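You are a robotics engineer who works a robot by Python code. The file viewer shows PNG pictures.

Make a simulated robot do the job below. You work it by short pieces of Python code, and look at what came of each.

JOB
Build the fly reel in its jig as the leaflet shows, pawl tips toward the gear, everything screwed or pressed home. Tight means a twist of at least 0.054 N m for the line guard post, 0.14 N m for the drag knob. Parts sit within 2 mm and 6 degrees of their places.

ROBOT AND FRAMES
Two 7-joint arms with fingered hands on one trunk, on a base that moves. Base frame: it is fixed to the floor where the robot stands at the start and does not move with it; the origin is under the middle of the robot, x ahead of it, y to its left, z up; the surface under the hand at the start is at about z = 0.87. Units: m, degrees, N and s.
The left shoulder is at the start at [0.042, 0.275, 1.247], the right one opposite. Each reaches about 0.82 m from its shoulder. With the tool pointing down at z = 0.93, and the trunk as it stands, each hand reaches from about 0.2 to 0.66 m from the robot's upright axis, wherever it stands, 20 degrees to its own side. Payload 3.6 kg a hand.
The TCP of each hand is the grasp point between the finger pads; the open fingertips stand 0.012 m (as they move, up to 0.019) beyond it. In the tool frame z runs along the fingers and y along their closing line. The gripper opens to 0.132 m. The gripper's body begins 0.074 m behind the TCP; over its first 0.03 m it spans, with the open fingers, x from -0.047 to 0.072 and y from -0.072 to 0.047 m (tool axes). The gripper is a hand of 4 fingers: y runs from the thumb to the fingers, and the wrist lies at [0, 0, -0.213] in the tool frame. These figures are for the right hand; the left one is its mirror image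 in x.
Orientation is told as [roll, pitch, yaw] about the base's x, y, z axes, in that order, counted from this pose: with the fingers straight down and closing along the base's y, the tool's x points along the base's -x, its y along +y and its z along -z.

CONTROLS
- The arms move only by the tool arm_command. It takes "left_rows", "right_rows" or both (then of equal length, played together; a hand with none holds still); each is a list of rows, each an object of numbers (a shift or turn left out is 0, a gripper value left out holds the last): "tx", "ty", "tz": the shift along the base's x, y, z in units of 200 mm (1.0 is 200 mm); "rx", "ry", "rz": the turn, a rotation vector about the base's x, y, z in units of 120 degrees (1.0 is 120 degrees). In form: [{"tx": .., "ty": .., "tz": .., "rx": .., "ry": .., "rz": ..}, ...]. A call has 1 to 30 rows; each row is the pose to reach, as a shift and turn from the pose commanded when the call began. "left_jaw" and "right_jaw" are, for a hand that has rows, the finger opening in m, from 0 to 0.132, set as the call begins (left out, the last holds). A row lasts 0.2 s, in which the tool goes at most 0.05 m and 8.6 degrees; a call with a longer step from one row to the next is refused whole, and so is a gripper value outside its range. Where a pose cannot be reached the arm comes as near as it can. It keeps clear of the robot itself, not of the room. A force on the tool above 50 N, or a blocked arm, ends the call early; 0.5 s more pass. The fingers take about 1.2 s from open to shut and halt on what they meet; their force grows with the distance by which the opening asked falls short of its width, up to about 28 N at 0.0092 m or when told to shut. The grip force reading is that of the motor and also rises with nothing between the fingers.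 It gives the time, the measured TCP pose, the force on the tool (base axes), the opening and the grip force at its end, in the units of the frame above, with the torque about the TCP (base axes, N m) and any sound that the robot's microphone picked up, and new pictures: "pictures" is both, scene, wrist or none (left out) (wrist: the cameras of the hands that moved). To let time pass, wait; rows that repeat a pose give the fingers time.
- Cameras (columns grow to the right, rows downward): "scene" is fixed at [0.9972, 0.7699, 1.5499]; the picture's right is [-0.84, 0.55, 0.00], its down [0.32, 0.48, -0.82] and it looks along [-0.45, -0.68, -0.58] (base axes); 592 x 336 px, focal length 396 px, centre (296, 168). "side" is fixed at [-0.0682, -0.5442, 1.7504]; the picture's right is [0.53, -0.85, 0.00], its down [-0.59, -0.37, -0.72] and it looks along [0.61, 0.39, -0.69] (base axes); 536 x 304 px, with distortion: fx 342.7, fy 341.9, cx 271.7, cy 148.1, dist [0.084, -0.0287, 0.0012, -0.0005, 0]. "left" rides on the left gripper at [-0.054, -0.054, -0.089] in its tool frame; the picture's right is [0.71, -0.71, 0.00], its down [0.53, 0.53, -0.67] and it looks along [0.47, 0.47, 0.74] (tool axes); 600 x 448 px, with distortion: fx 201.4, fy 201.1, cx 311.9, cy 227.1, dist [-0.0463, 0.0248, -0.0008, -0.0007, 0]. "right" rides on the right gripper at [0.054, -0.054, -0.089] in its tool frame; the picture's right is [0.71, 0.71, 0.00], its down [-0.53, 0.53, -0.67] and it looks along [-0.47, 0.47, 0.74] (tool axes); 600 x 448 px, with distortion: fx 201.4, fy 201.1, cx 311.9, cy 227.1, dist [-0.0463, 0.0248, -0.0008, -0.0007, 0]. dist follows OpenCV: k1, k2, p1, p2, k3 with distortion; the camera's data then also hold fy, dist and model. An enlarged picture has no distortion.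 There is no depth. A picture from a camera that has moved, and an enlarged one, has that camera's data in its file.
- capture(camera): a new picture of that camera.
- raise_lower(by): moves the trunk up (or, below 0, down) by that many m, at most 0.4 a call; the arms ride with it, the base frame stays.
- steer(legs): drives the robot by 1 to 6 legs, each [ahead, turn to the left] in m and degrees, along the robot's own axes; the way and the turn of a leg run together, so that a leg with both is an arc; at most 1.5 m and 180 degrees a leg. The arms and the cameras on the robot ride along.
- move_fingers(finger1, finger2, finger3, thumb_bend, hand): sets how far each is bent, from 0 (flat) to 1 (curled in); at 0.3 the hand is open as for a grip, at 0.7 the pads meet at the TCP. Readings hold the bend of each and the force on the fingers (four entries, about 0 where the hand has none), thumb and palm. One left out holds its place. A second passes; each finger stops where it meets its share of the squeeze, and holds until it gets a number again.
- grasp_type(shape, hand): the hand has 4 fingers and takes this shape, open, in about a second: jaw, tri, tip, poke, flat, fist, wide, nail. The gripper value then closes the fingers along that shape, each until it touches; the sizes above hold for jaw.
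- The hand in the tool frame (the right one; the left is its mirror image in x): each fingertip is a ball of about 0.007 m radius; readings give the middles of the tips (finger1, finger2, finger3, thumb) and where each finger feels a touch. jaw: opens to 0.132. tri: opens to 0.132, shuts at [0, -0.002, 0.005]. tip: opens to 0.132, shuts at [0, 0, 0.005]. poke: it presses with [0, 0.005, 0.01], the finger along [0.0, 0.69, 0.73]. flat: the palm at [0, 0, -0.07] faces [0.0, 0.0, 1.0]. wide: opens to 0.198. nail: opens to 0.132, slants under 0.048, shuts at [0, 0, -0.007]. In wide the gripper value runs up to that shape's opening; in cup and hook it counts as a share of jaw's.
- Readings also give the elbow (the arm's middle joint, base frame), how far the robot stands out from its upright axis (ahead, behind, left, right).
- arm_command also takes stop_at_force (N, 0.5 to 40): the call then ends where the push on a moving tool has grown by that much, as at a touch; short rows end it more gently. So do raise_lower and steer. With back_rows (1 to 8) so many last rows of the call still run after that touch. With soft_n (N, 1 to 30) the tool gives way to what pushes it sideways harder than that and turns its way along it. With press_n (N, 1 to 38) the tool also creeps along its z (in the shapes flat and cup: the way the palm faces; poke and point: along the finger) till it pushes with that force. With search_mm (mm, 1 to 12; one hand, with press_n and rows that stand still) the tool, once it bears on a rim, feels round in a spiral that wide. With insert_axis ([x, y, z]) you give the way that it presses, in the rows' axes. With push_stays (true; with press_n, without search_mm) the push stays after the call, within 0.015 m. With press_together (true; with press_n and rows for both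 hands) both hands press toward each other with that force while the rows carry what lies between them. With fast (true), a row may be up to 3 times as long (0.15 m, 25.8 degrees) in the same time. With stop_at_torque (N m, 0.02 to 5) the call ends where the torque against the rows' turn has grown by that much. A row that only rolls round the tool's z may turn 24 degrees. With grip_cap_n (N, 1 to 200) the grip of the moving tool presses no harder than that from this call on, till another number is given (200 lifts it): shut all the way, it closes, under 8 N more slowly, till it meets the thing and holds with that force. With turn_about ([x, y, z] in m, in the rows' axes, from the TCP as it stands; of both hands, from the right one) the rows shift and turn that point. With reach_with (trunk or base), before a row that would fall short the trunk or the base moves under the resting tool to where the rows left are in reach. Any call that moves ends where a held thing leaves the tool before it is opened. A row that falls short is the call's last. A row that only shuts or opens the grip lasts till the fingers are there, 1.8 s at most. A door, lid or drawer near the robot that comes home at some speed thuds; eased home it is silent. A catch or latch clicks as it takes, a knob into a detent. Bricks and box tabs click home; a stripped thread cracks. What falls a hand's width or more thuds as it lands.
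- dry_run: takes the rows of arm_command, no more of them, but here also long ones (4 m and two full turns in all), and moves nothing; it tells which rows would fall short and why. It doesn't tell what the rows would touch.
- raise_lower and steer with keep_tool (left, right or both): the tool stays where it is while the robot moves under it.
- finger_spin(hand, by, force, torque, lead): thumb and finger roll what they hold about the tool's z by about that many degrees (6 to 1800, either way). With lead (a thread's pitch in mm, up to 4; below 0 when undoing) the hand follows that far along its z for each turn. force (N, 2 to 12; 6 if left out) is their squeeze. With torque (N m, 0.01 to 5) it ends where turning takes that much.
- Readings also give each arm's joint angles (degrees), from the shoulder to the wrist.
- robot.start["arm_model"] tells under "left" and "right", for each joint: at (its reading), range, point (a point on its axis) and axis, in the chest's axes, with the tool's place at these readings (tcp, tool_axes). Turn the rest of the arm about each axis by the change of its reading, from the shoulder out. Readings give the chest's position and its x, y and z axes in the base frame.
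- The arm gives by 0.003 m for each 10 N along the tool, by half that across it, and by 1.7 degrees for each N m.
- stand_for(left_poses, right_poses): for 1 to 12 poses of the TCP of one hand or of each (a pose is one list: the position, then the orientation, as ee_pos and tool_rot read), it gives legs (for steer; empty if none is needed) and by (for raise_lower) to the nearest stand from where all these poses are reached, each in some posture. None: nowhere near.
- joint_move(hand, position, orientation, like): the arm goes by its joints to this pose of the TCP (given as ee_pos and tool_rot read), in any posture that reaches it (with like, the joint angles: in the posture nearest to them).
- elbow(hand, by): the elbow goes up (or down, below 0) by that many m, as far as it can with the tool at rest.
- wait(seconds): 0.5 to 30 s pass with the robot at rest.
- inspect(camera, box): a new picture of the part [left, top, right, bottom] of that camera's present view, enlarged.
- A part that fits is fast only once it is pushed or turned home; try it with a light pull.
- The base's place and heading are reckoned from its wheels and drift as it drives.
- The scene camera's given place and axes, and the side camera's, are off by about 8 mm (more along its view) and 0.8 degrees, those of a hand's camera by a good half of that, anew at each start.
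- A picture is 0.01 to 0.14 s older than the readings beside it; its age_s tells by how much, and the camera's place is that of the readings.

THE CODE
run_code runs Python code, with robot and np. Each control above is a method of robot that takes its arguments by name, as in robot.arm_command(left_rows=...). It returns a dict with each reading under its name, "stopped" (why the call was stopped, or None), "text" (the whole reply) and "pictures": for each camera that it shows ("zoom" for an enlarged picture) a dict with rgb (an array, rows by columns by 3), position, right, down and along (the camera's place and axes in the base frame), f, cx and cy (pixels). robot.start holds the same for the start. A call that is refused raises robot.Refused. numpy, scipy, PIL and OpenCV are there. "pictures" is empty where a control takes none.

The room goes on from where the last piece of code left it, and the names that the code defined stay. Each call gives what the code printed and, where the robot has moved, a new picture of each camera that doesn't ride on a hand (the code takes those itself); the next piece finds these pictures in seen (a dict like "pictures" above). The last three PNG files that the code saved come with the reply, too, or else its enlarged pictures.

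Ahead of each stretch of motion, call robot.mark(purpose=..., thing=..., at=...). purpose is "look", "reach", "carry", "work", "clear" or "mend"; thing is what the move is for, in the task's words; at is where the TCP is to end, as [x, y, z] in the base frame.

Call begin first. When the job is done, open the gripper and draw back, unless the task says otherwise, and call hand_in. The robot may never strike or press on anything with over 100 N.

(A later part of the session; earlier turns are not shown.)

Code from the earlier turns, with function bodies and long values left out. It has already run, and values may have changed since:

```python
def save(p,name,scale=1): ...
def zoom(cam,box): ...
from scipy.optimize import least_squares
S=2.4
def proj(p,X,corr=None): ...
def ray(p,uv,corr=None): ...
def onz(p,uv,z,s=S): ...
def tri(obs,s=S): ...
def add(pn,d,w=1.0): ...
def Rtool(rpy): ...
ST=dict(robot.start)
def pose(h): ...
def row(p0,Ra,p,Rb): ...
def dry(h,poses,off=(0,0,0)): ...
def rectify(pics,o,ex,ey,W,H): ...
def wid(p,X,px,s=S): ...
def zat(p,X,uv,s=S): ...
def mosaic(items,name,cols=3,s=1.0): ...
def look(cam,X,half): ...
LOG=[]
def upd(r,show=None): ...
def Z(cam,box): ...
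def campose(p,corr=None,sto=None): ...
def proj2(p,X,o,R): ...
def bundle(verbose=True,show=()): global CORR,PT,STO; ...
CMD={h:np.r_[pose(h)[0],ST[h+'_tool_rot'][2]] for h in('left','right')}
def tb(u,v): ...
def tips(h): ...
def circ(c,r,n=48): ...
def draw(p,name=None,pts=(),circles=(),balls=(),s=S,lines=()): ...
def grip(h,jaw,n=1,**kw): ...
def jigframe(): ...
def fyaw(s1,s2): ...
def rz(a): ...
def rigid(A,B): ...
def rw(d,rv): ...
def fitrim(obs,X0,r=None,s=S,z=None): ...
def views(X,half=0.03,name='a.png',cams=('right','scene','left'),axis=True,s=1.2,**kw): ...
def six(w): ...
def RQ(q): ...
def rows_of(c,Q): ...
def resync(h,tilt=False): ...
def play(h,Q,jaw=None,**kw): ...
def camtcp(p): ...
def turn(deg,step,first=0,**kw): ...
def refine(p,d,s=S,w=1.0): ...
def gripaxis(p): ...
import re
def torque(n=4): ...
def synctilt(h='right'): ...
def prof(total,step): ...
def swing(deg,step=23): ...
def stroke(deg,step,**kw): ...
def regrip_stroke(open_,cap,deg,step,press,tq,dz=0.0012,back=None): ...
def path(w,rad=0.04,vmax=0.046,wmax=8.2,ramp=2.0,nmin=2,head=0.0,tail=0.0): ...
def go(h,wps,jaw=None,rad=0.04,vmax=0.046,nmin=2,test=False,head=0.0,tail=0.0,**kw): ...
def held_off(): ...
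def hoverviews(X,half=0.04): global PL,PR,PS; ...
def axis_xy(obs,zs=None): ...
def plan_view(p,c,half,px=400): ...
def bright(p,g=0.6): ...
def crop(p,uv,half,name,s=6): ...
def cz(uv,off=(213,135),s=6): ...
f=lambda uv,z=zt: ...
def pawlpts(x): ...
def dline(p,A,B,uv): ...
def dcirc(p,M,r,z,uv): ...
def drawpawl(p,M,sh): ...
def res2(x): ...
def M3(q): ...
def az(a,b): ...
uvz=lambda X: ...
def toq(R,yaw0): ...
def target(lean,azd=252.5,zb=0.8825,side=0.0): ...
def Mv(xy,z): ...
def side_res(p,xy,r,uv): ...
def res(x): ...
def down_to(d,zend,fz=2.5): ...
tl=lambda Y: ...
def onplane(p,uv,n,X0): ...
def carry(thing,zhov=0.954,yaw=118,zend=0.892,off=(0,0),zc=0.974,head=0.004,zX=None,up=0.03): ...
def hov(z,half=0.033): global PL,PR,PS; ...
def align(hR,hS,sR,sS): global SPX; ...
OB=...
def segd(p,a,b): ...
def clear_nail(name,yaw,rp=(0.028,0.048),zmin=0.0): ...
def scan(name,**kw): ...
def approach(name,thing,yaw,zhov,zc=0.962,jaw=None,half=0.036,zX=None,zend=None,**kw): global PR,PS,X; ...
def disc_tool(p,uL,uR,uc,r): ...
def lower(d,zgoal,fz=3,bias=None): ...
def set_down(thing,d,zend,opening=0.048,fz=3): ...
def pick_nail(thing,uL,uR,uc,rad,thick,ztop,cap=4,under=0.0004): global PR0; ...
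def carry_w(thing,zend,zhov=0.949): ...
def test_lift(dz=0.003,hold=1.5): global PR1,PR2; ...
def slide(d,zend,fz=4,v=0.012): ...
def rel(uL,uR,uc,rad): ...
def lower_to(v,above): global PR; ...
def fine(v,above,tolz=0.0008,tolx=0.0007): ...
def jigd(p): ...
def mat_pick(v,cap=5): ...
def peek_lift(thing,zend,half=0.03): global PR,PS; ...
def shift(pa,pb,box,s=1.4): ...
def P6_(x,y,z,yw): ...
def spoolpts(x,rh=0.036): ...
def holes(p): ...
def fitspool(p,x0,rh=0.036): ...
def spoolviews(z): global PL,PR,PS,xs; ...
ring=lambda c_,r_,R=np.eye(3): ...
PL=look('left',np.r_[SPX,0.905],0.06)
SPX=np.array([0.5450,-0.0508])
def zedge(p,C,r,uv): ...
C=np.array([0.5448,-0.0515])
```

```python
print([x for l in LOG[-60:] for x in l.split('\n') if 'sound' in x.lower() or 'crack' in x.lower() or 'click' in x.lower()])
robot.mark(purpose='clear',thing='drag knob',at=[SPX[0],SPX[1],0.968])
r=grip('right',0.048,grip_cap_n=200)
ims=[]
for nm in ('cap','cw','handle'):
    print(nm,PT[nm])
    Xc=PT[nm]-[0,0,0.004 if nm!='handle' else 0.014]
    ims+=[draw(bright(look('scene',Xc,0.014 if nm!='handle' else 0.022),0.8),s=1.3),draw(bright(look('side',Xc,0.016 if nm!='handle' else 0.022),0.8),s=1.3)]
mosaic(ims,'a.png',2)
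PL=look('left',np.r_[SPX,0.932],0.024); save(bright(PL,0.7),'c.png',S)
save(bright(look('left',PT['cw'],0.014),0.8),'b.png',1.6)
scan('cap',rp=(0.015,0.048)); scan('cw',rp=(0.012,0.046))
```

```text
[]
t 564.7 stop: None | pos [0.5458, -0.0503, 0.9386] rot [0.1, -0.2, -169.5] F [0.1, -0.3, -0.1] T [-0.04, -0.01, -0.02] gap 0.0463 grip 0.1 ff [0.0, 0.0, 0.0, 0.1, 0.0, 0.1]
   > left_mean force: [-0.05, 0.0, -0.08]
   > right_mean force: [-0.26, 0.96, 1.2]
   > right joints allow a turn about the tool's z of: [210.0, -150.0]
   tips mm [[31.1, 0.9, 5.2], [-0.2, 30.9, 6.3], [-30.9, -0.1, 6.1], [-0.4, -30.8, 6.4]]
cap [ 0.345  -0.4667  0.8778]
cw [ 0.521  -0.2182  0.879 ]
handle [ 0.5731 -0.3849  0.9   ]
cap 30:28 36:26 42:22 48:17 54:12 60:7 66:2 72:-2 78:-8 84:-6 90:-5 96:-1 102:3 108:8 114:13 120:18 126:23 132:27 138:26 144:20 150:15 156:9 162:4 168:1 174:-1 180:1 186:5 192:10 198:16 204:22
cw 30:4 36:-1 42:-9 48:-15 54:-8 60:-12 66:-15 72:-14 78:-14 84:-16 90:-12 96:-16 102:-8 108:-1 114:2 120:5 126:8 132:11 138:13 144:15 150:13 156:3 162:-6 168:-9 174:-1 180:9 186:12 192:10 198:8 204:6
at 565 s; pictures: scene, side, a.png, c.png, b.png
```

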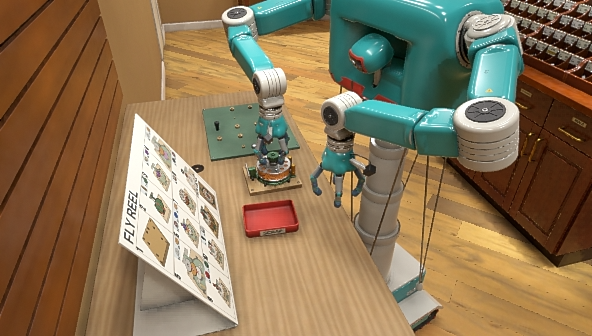

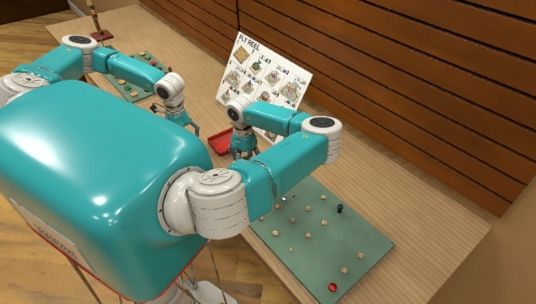

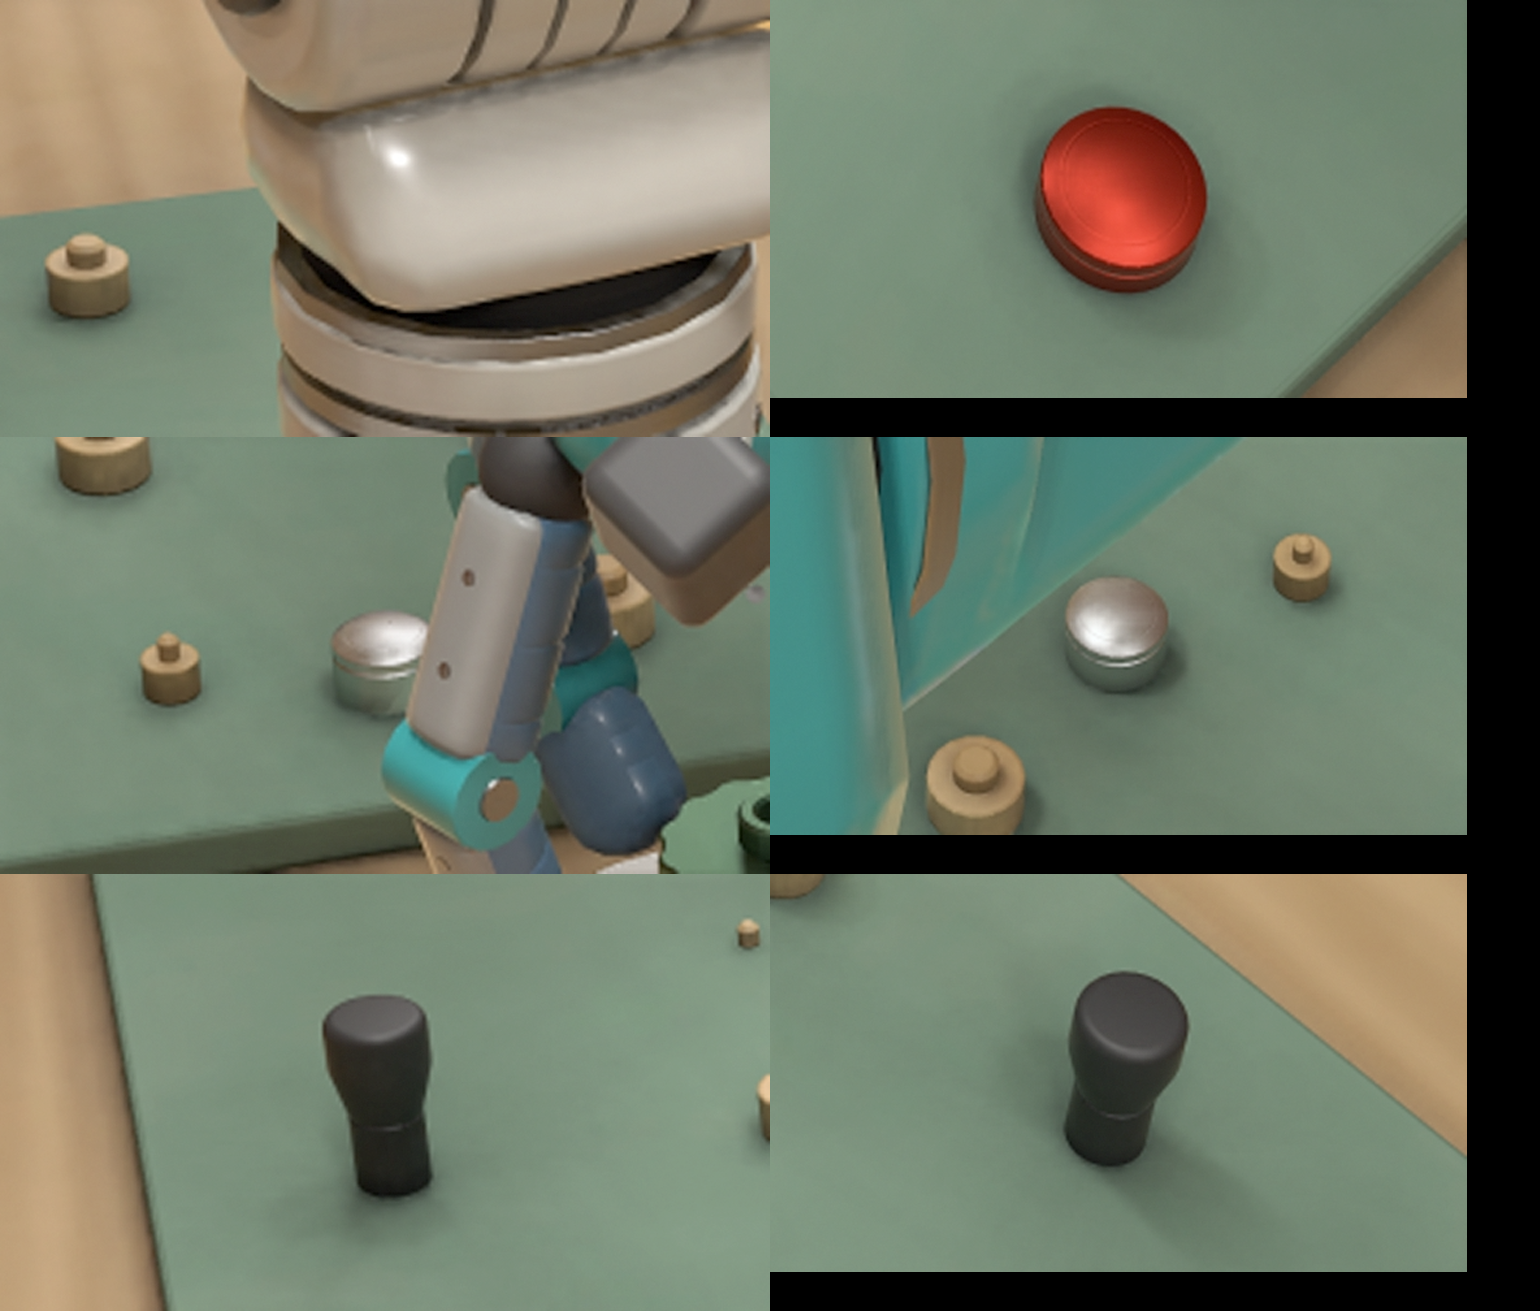

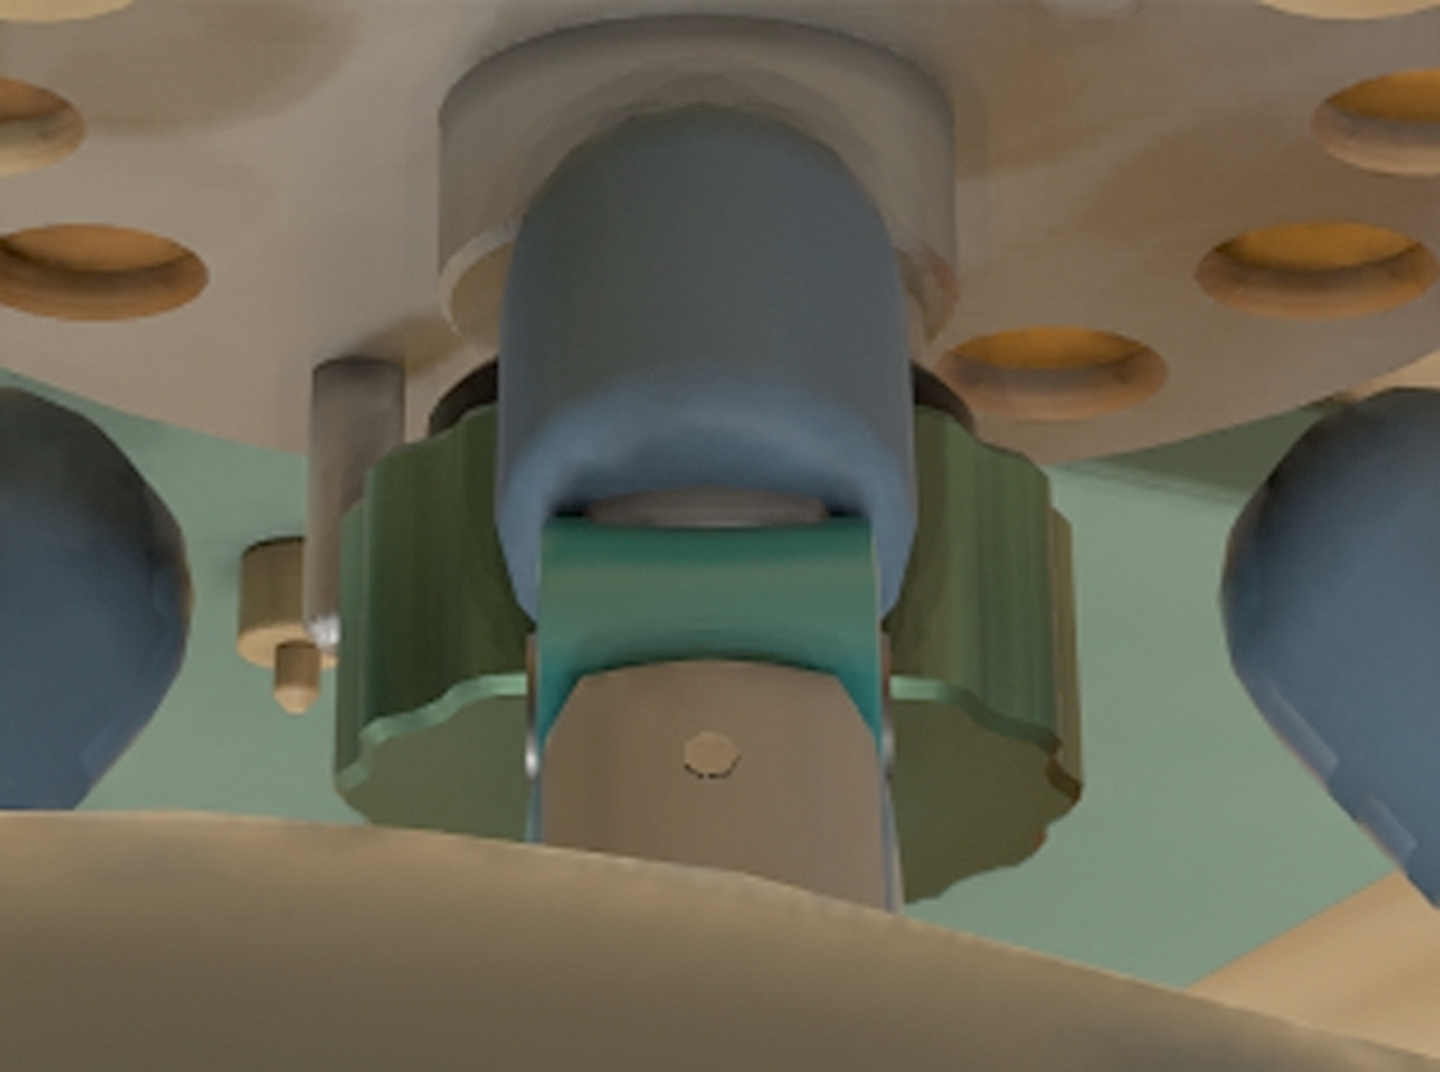

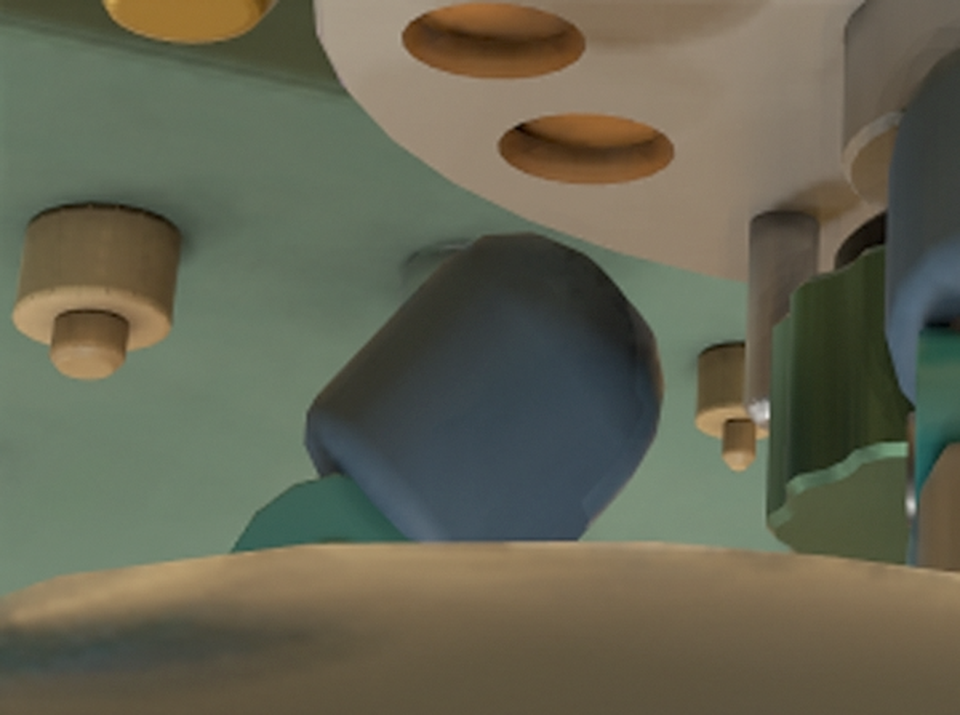

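```python
X=PT['cap'].copy()
robot.mark(purpose='reach',thing='red cap',at=[X[0],X[1],0.870])
c=CMD['right'].copy(); u=X[:2]-c[:2]; u/=np.linalg.norm(u); yaw=130
r=go('right',[[c[0],c[1],0.974,c[3]],[*(c[:2]+u*0.04),0.98,c[3]-7]],rad=0.012,head=0.006)
r=upd(robot.grasp_type(shape='nail',hand='right'),'right')
PLk=look('left',np.r_[SPX,0.930],0.028); save(bright(PLk,0.7),'c.png',S)
PRk=look('right',np.r_[SPX,0.915],0.07); xs=fitspool(PRk,[*SPX,0.913,252.5,0,0])
c=CMD['right'].copy()
r=go('right',[[*(c[:2]+u*0.08),0.978,c[3]-12],[*(X[:2]-u*0.012),0.94,yaw],[X[0],X[1],0.903,yaw],[X[0],X[1],0.884,yaw]],rad=0.025,tail=0.003,jaw=0.032,grip_cap_n=200)
print(r['right_fingertips'])
PR=look('right',X,0.036); PS=look('scene',X,0.025)
save(bright(PR,0.8),'a.png',S); save(bright(PS,0.8),'b.png',S)
```

```text
t 566.1 stop: None | pos [0.5284, -0.086, 0.9734] rot [0.2, 0.1, -176.7] F [-0.1, 0.0, -0.2] T [-0.01, 0.03, 0.01] gap 0.0467 grip 0.1 ff [0.0, 0.0, 0.1, 0.0, 0.1, 0.1]
   > right joints allow a turn about the tool's z of: [190.0, -160.0]
   meas-cmd mm [ 0.6  0.2 -6.6] q [76.6, 35.7, -80.2, 106.8, -100.1, 81.8, -7.1]
t 567.0 stop: None | pos [0.5286, -0.0857, 0.9735] rot [0.3, 0.1, -176.6] F [1.2, -0.3, -0.1] T [0.02, -0.02, 0.01] gap 0.1286 grip 0.2 ff [0.1, 0.1, 0.0, 0.0, 0.0, 0.1]
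n 10 rms 0.09 flange centre [ 0.5468 -0.0496  0.9119] long pin az 251.0 tilt deg [0.01 0.12]
t 570.5 stop: None | pos [0.3451, -0.4661, 0.8778] rot [0.1, -0.1, 130.4] F [0.6, 0.1, 0.2] T [0.0, -0.01, 0.02] gap 0.0316 grip 0.0 ff [0.0, 0.0, 0.0, 0.0, 0.0, 0.0]
   > right joints allow a turn about the tool's z of: [160.0, -180.0]
   meas-cmd mm [ 0.1  0.6 -6.2] q [35.1, 102.0, -87.0, 130.1, -119.3, 42.4, 9.3]
[[0.092, -0.0001, -0.0054], [0.0001, 0.0228, -0.0071], [-0.0906, -0.0002, -0.0048], [0.0004, -0.0225, -0.0071]]
at 571 s; pictures: scene, side, c.png, a.png, b.png
```

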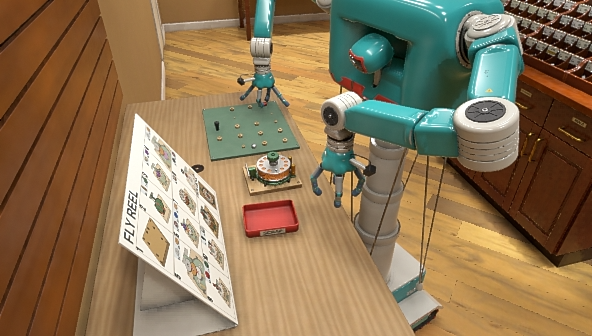

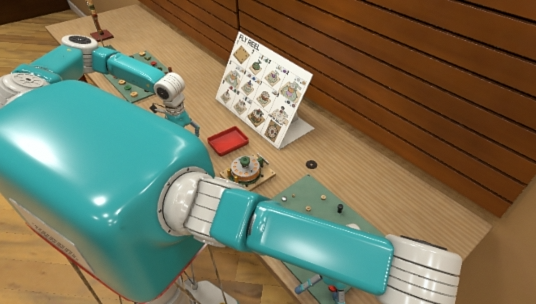

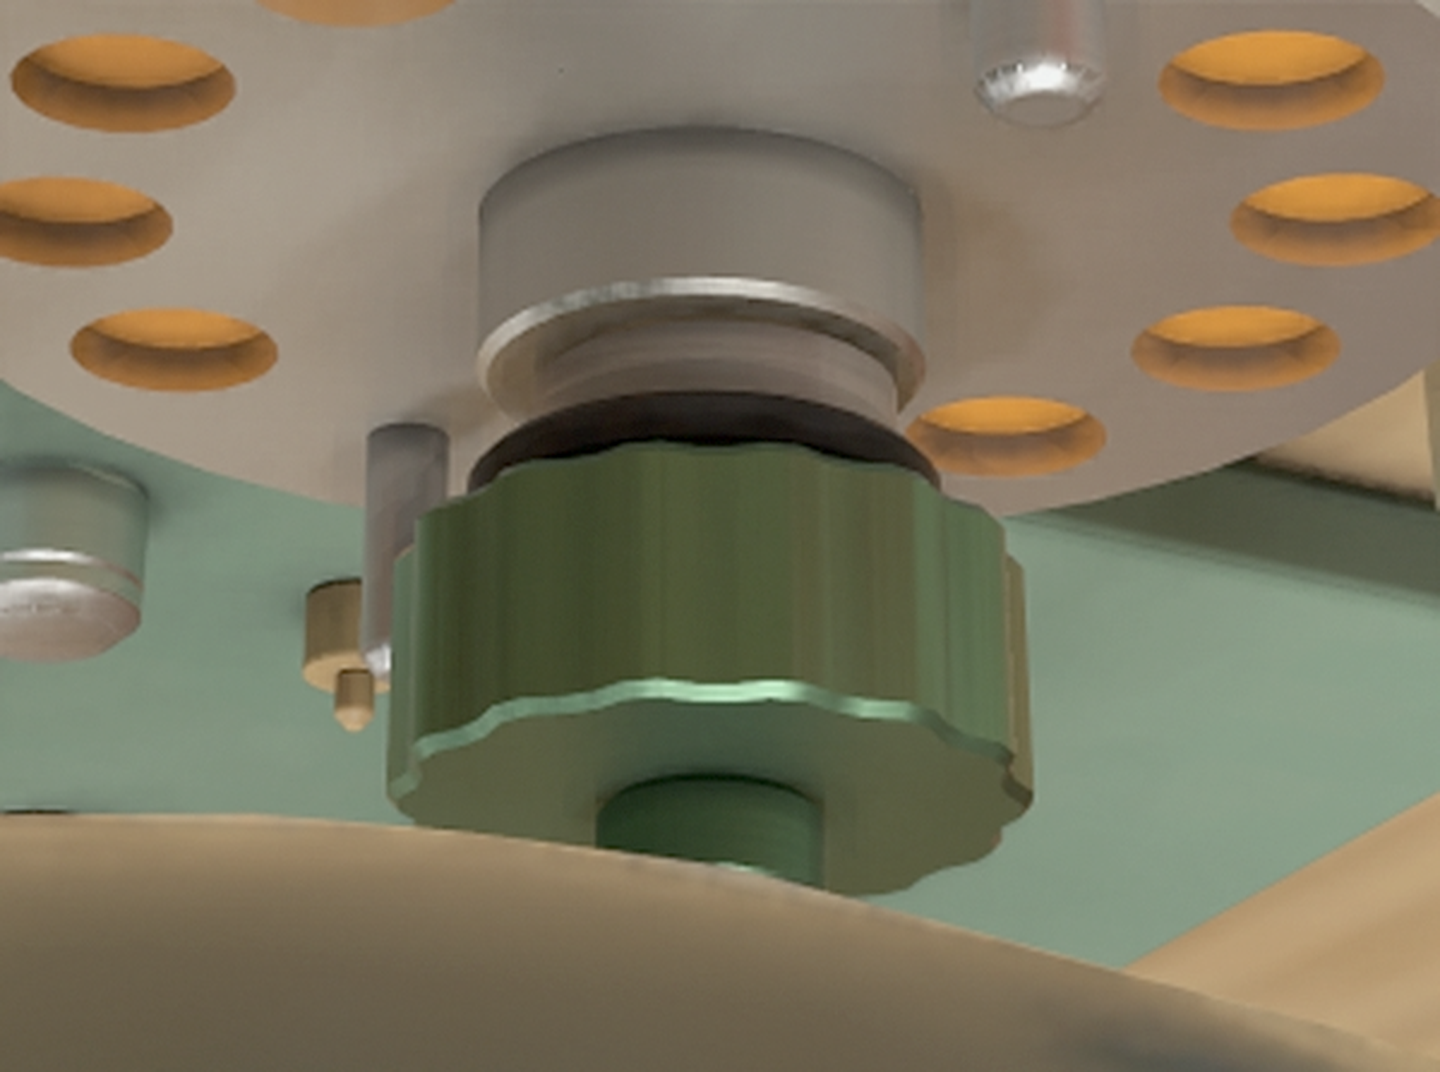

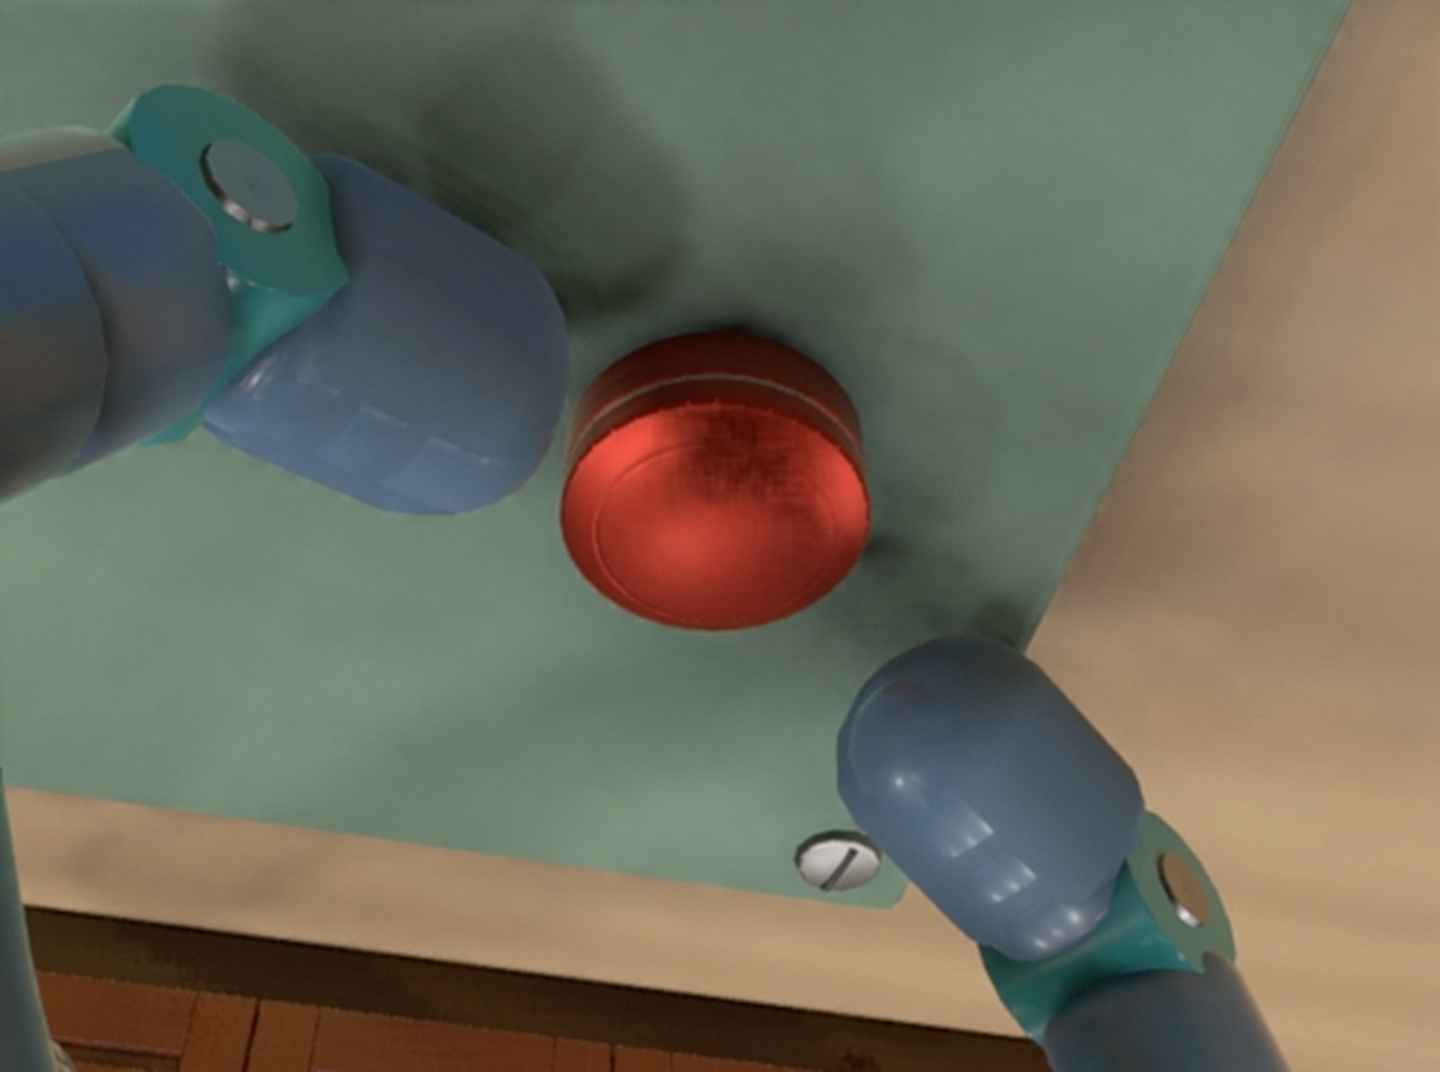

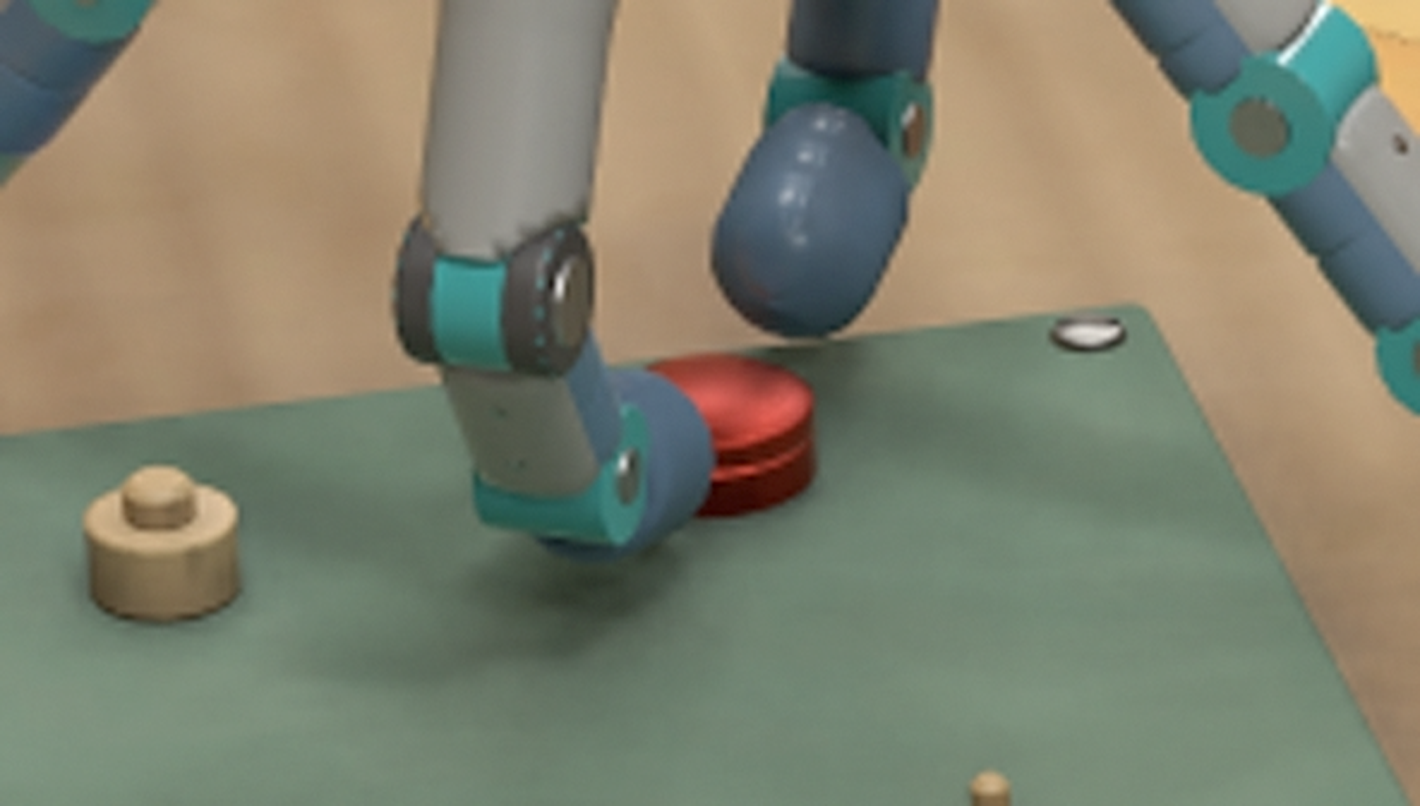

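```python
resync('right')
tc=gripaxis(PR); Ra=pose('right')[1]
def fit_cyl(p,uL,uR,rim_near,rim_far,bot_near,zb=0.870):
    def f(x):
        a=proj(p,ring(np.r_[x[:2],x[2]],x[3]))*S; b=proj(p,ring(np.r_[x[:2],zb],x[3]))*S
        return [a[:,0].min()-uL,a[:,0].max()-uR,a[:,1].min()-rim_near,a[:,1].max()-rim_far,b[:,1].min()-bot_near]
    s=least_squares(f,[*X[:2],0.878,0.01],x_scale=1e-3); print('cyl',s.x,s.fun.round(1)); return s.x
cy=fit_cyl(PR,560,871,404,630,331)
v=cy[:3]-tc; print(tc,(v@Ra*1000).round(2))
print('knob: washer bottom',zedge(PLk,C,0.013,(705,391)),'knob bottom',zedge(PLk,C,0.0168,(660,442)),'knob top',zedge(PLk,C,0.0165,(660,692)),'hub top',zedge(PLk,C,0.0125,(700,279)))
```

```text
cyl [ 0.346  -0.4665  0.8777  0.0104] [ 1.5 -1.5 -1.9  2.2 -0. ]
[ 0.346  -0.4669  0.8777] [-0.23 -0.25 -0.07]
knob: washer bottom 0.927343113647751 knob bottom 0.9311873785310388 knob top 0.9428871887017701 hub top 0.9214631357853709
at 571 s; pictures: none, as the robot has not moved
```

```python
c=CMD['right'].copy(); e=c.copy(); e[:2]+=v[:2]; e[2]=c[2]-0.0068
r=play('right',np.array([np.r_[e[:2],c[2]+(e[2]-c[2])*a,c[3:]] for a in (0.4,0.75,0.95,1)]),stop_at_force=3)
r=upd(robot.arm_command(right_rows=[{'tx':0.0}]*4,press_n=3),'right'); resync('right')
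PR=look('right',X,0.036); tc=gripaxis(PR); Ra=pose('right')[1]
draw(bright(PR,0.8),'a.png',circles=[(tc+[0,0,0.0083],0.0104)])
```

```text
t 571.5 stop: None | pos [0.3459, -0.4663, 0.8708] rot [0.1, -0.1, 130.5] F [0.2, -0.6, 0.3] T [0.0, -0.03, -0.01] gap 0.0316 grip 0.1 ff [0.1, 0.0, 0.0, 0.0, 0.1, 0.0]
   > right joints allow a turn about the tool's z of: [160.0, -180.0]
   meas-cmd mm [ 0.8 -0.5 -0.2] q [34.6, 101.0, -87.2, 129.2, -120.1, 42.1, 9.8]
t 572.5 stop: None | pos [0.3459, -0.467, 0.8693] rot [0.1, -0.1, 130.5] F [-0.9, 0.1, 3.7] T [0.03, -0.02, 0.02] gap 0.0323 grip 0.1 ff [0.0, 1.8, 0.0, 0.0, 2.0, 0.1]
   > left_mean force: [0.11, -0.14, 0.13]
   > right_mean force: [-0.02, 0.03, 0.82]
   > right_touch: [-, [-0.0004, 0.0192, -0.0011], -, [0.0001, -0.0225, -0.0017]]
   > right joints allow a turn about the tool's z of: [160.0, -180.0]
at 573 s; pictures: scene, side, a.png
```

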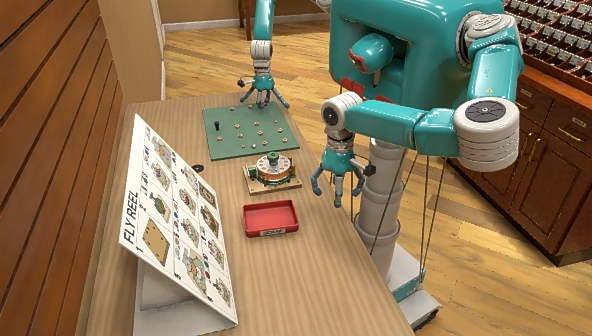

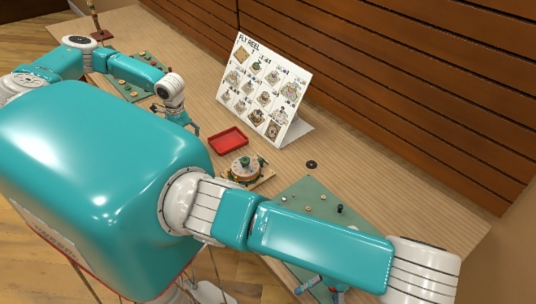

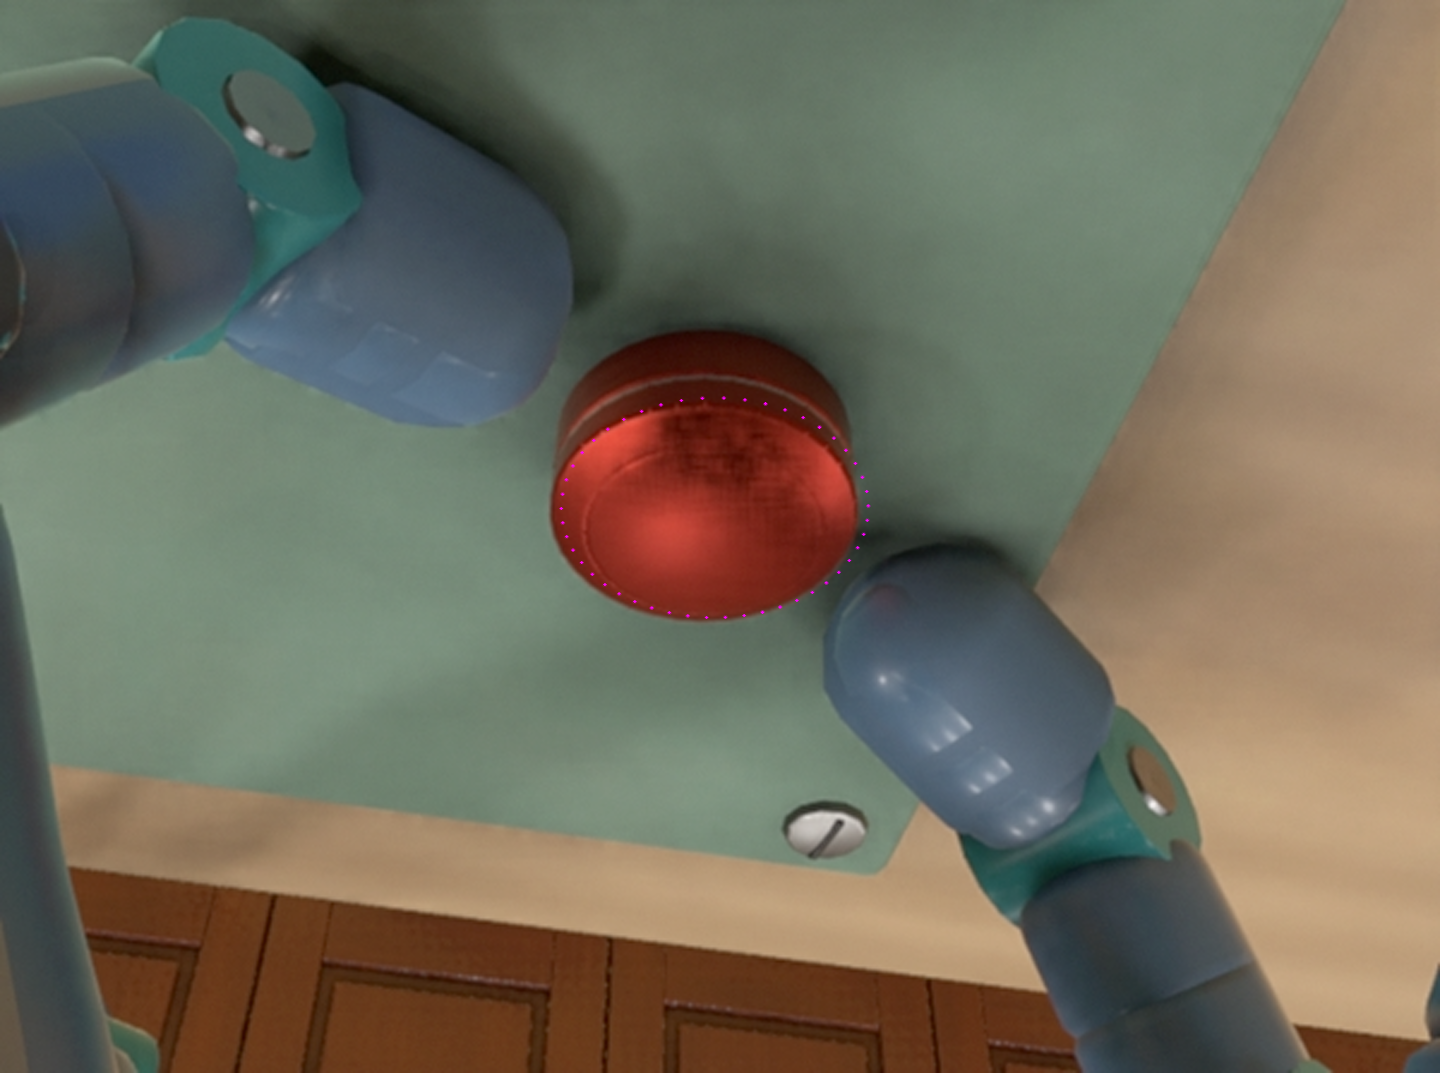

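```python
d=Ra@np.array([-0.0009,-0.0002,0]); c=CMD['right'].copy(); c[:2]+=d[:2]; c[2]-=0.0003
r=play('right',np.array([c]*5),jaw=0.0,grip_cap_n=5)
if ST['right_finger_force']<3.5: r=grip('right',0.0,grip_cap_n=5)
print(ST['right_fingertips'])
PR=look('right',X,0.036); tc=gripaxis(PR); Ra=pose('right')[1]
draw(bright(PR,0.8),'a.png',circles=[(tc+[0,0,0.0083],0.0104)])
```

```text
t 574.0 stop: None | pos [0.345, -0.466, 0.8683] rot [0.1, 0.0, 130.5] F [0.4, 0.1, 2.9] T [0.0, 0.01, -0.06] gap 0.0194 grip 4.9 ff [0.0, 4.8, 0.1, 0.0, 5.8, 0.0]
   > left_mean force: [-0.02, -0.38, 0.14]
   > right_mean force: [0.53, -0.25, 3.85]
   > right_touch: [-, [0.0001, 0.0117, -0.0055], -, [0.0008, -0.0118, -0.0049]]
   > right joints allow a turn about the tool's z of: [160.0, -180.0]
   meas-cmd mm [-0.5  0.2 -0.7] q [34.3, 100.5, -87.1, 128.9, -120.7, 42.0, 10.3]
[[0.0881, -0.0003, -0.0031], [0.0, 0.0149, -0.0083], [-0.0887, 0.0004, -0.0019], [0.0006, -0.0152, -0.0086]]
at 574 s; pictures: scene, side, a.png
```

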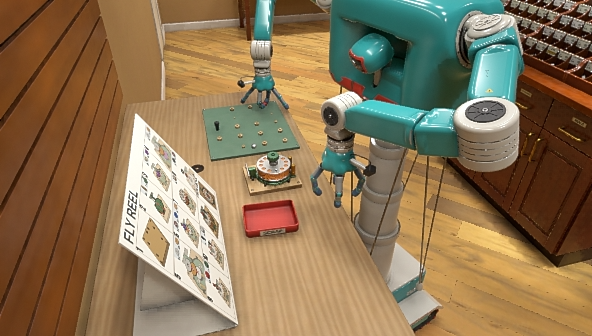

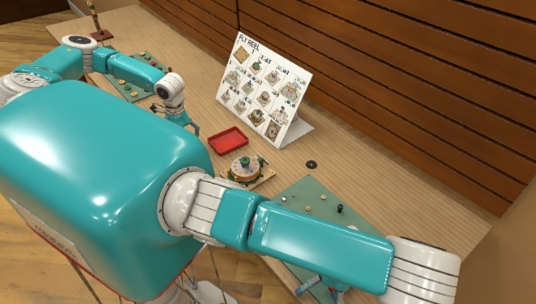

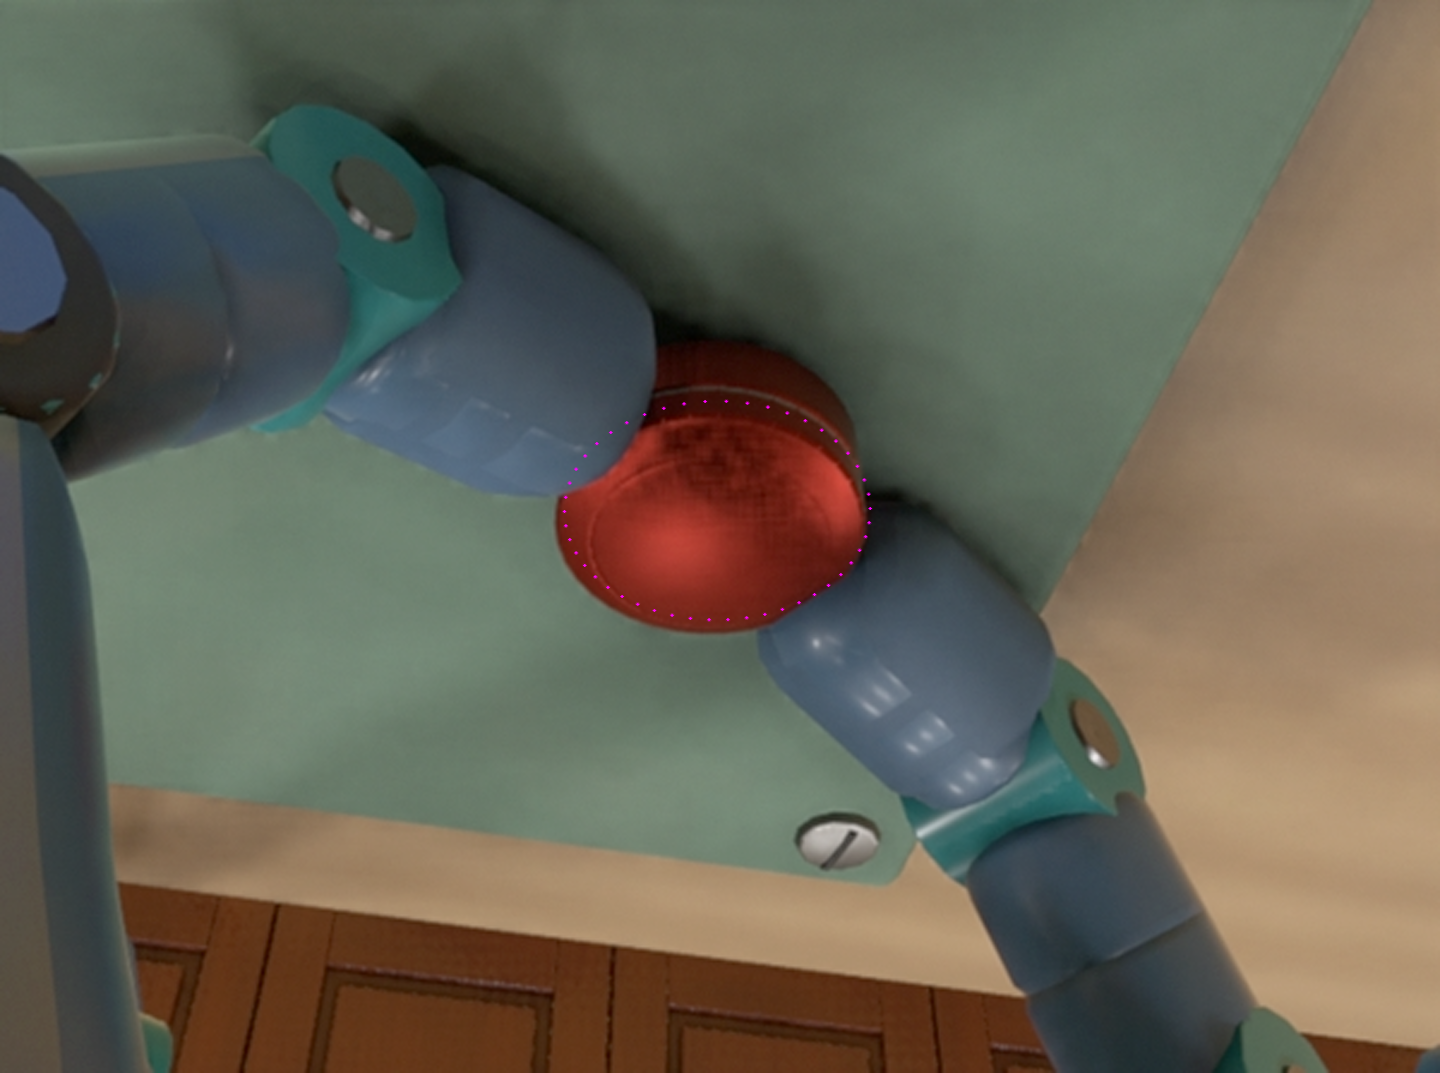

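```python
robot.mark(purpose='carry',thing='red cap',at=[SPX[0],SPX[1],0.944])
c=CMD['right'].copy()
r=play('right',np.array([c+[0,0,dz,0,0,0] for dz in (0.003,0.009,0.017,0.022)])); print(r['right_fingertips'])
Xh=pose('right')[0]+[0,0,0.006]
P7=look('right',Xh,0.03); P8=look('scene',Xh,0.016)
tc=gripaxis(P7); tp=[tc+Ra@np.array(a) for a in ST['right_fingertips']]
mosaic([draw(bright(P7,0.7),s=1.4,lines=[(tp[1],tp[3])],circles=[(tc+[0,0,0.0083],0.0104)]),draw(bright(P8,0.7),s=1.4)],'b.png',2)
```

```text
t 575.9 stop: None | pos [0.3457, -0.4656, 0.8897] rot [0.1, -0.1, 130.5] F [1.0, -0.1, -0.3] T [-0.02, -0.01, -0.06] gap 0.0184 grip 5.0 ff [0.0, 3.6, 0.0, 0.1, 3.5, 0.0]
   > right_touch: [-, [0.0005, 0.0093, -0.0071], -, [0.0003, -0.0112, -0.0077]]
   > right joints allow a turn about the tool's z of: [160.0, -180.0]
   meas-cmd mm [ 0.2  0.6 -1.3] q [35.5, 103.8, -86.0, 131.5, -117.4, 43.1, 8.2]
[[0.0798, -0.0001, 0.0026], [0.0, 0.0149, -0.0083], [-0.0797, -0.0005, 0.0017], [0.0002, -0.0148, -0.0068]]
at 576 s; pictures: scene, side, b.png
```

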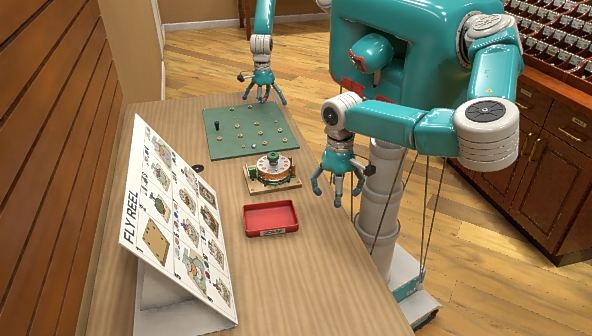

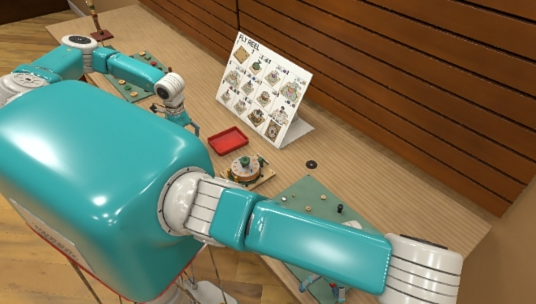

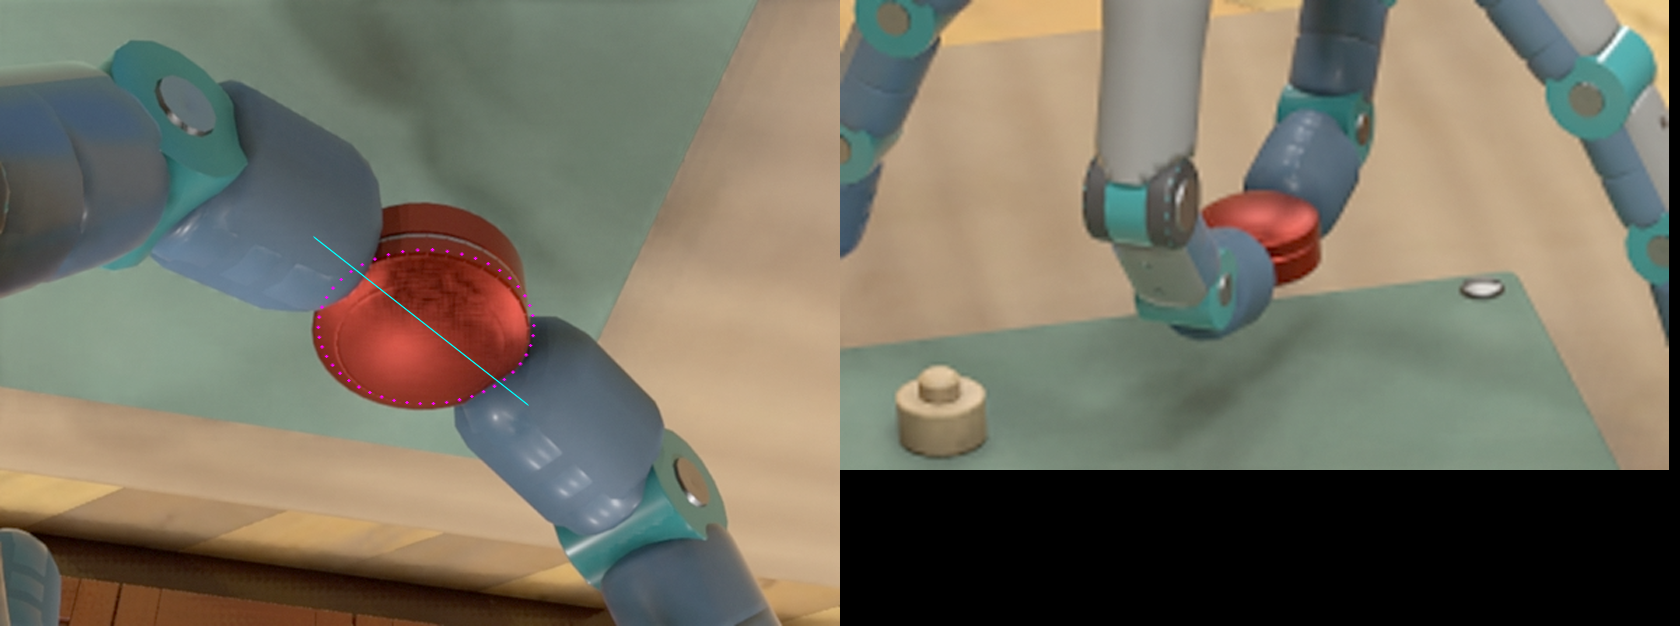

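```python
r=carry('red cap',zhov=0.954,yaw=118,zend=0.944,zc=0.974,head=0.006,up=0.035,zX=0.958)
OB.pop('cap',None); print(r['right_touch'])
```

```text
t 579.6 stop: None | pos [0.5449, -0.0505, 0.9519] rot [0.2, -0.2, 118.1] F [-1.1, -0.1, 0.8] T [0.01, -0.02, 0.0] gap 0.0183 grip 4.4 ff [0.1, 3.4, 0.0, 0.0, 3.3, 0.0]
   > right_touch: [-, [0.0005, 0.0107, -0.0075], -, [0.0, -0.0108, -0.0064]]
   > right joints allow a turn about the tool's z of: [130.0, -230.0]
   meas-cmd mm [-0.1  0.3 -2.1] q [71.5, 27.0, -75.1, 96.5, -105.0, 85.8, 54.2]
[[0.0798, -0.0001, 0.0026], [0.0, 0.0149, -0.0083], [-0.0797, -0.0005, 0.0017], [0.0002, -0.0148, -0.0068]]
[None, [0.0005, 0.0107, -0.0075], None, [0.0, -0.0108, -0.0064]]
at 580 s; pictures: scene, side, a.png, b.png, c.png
```

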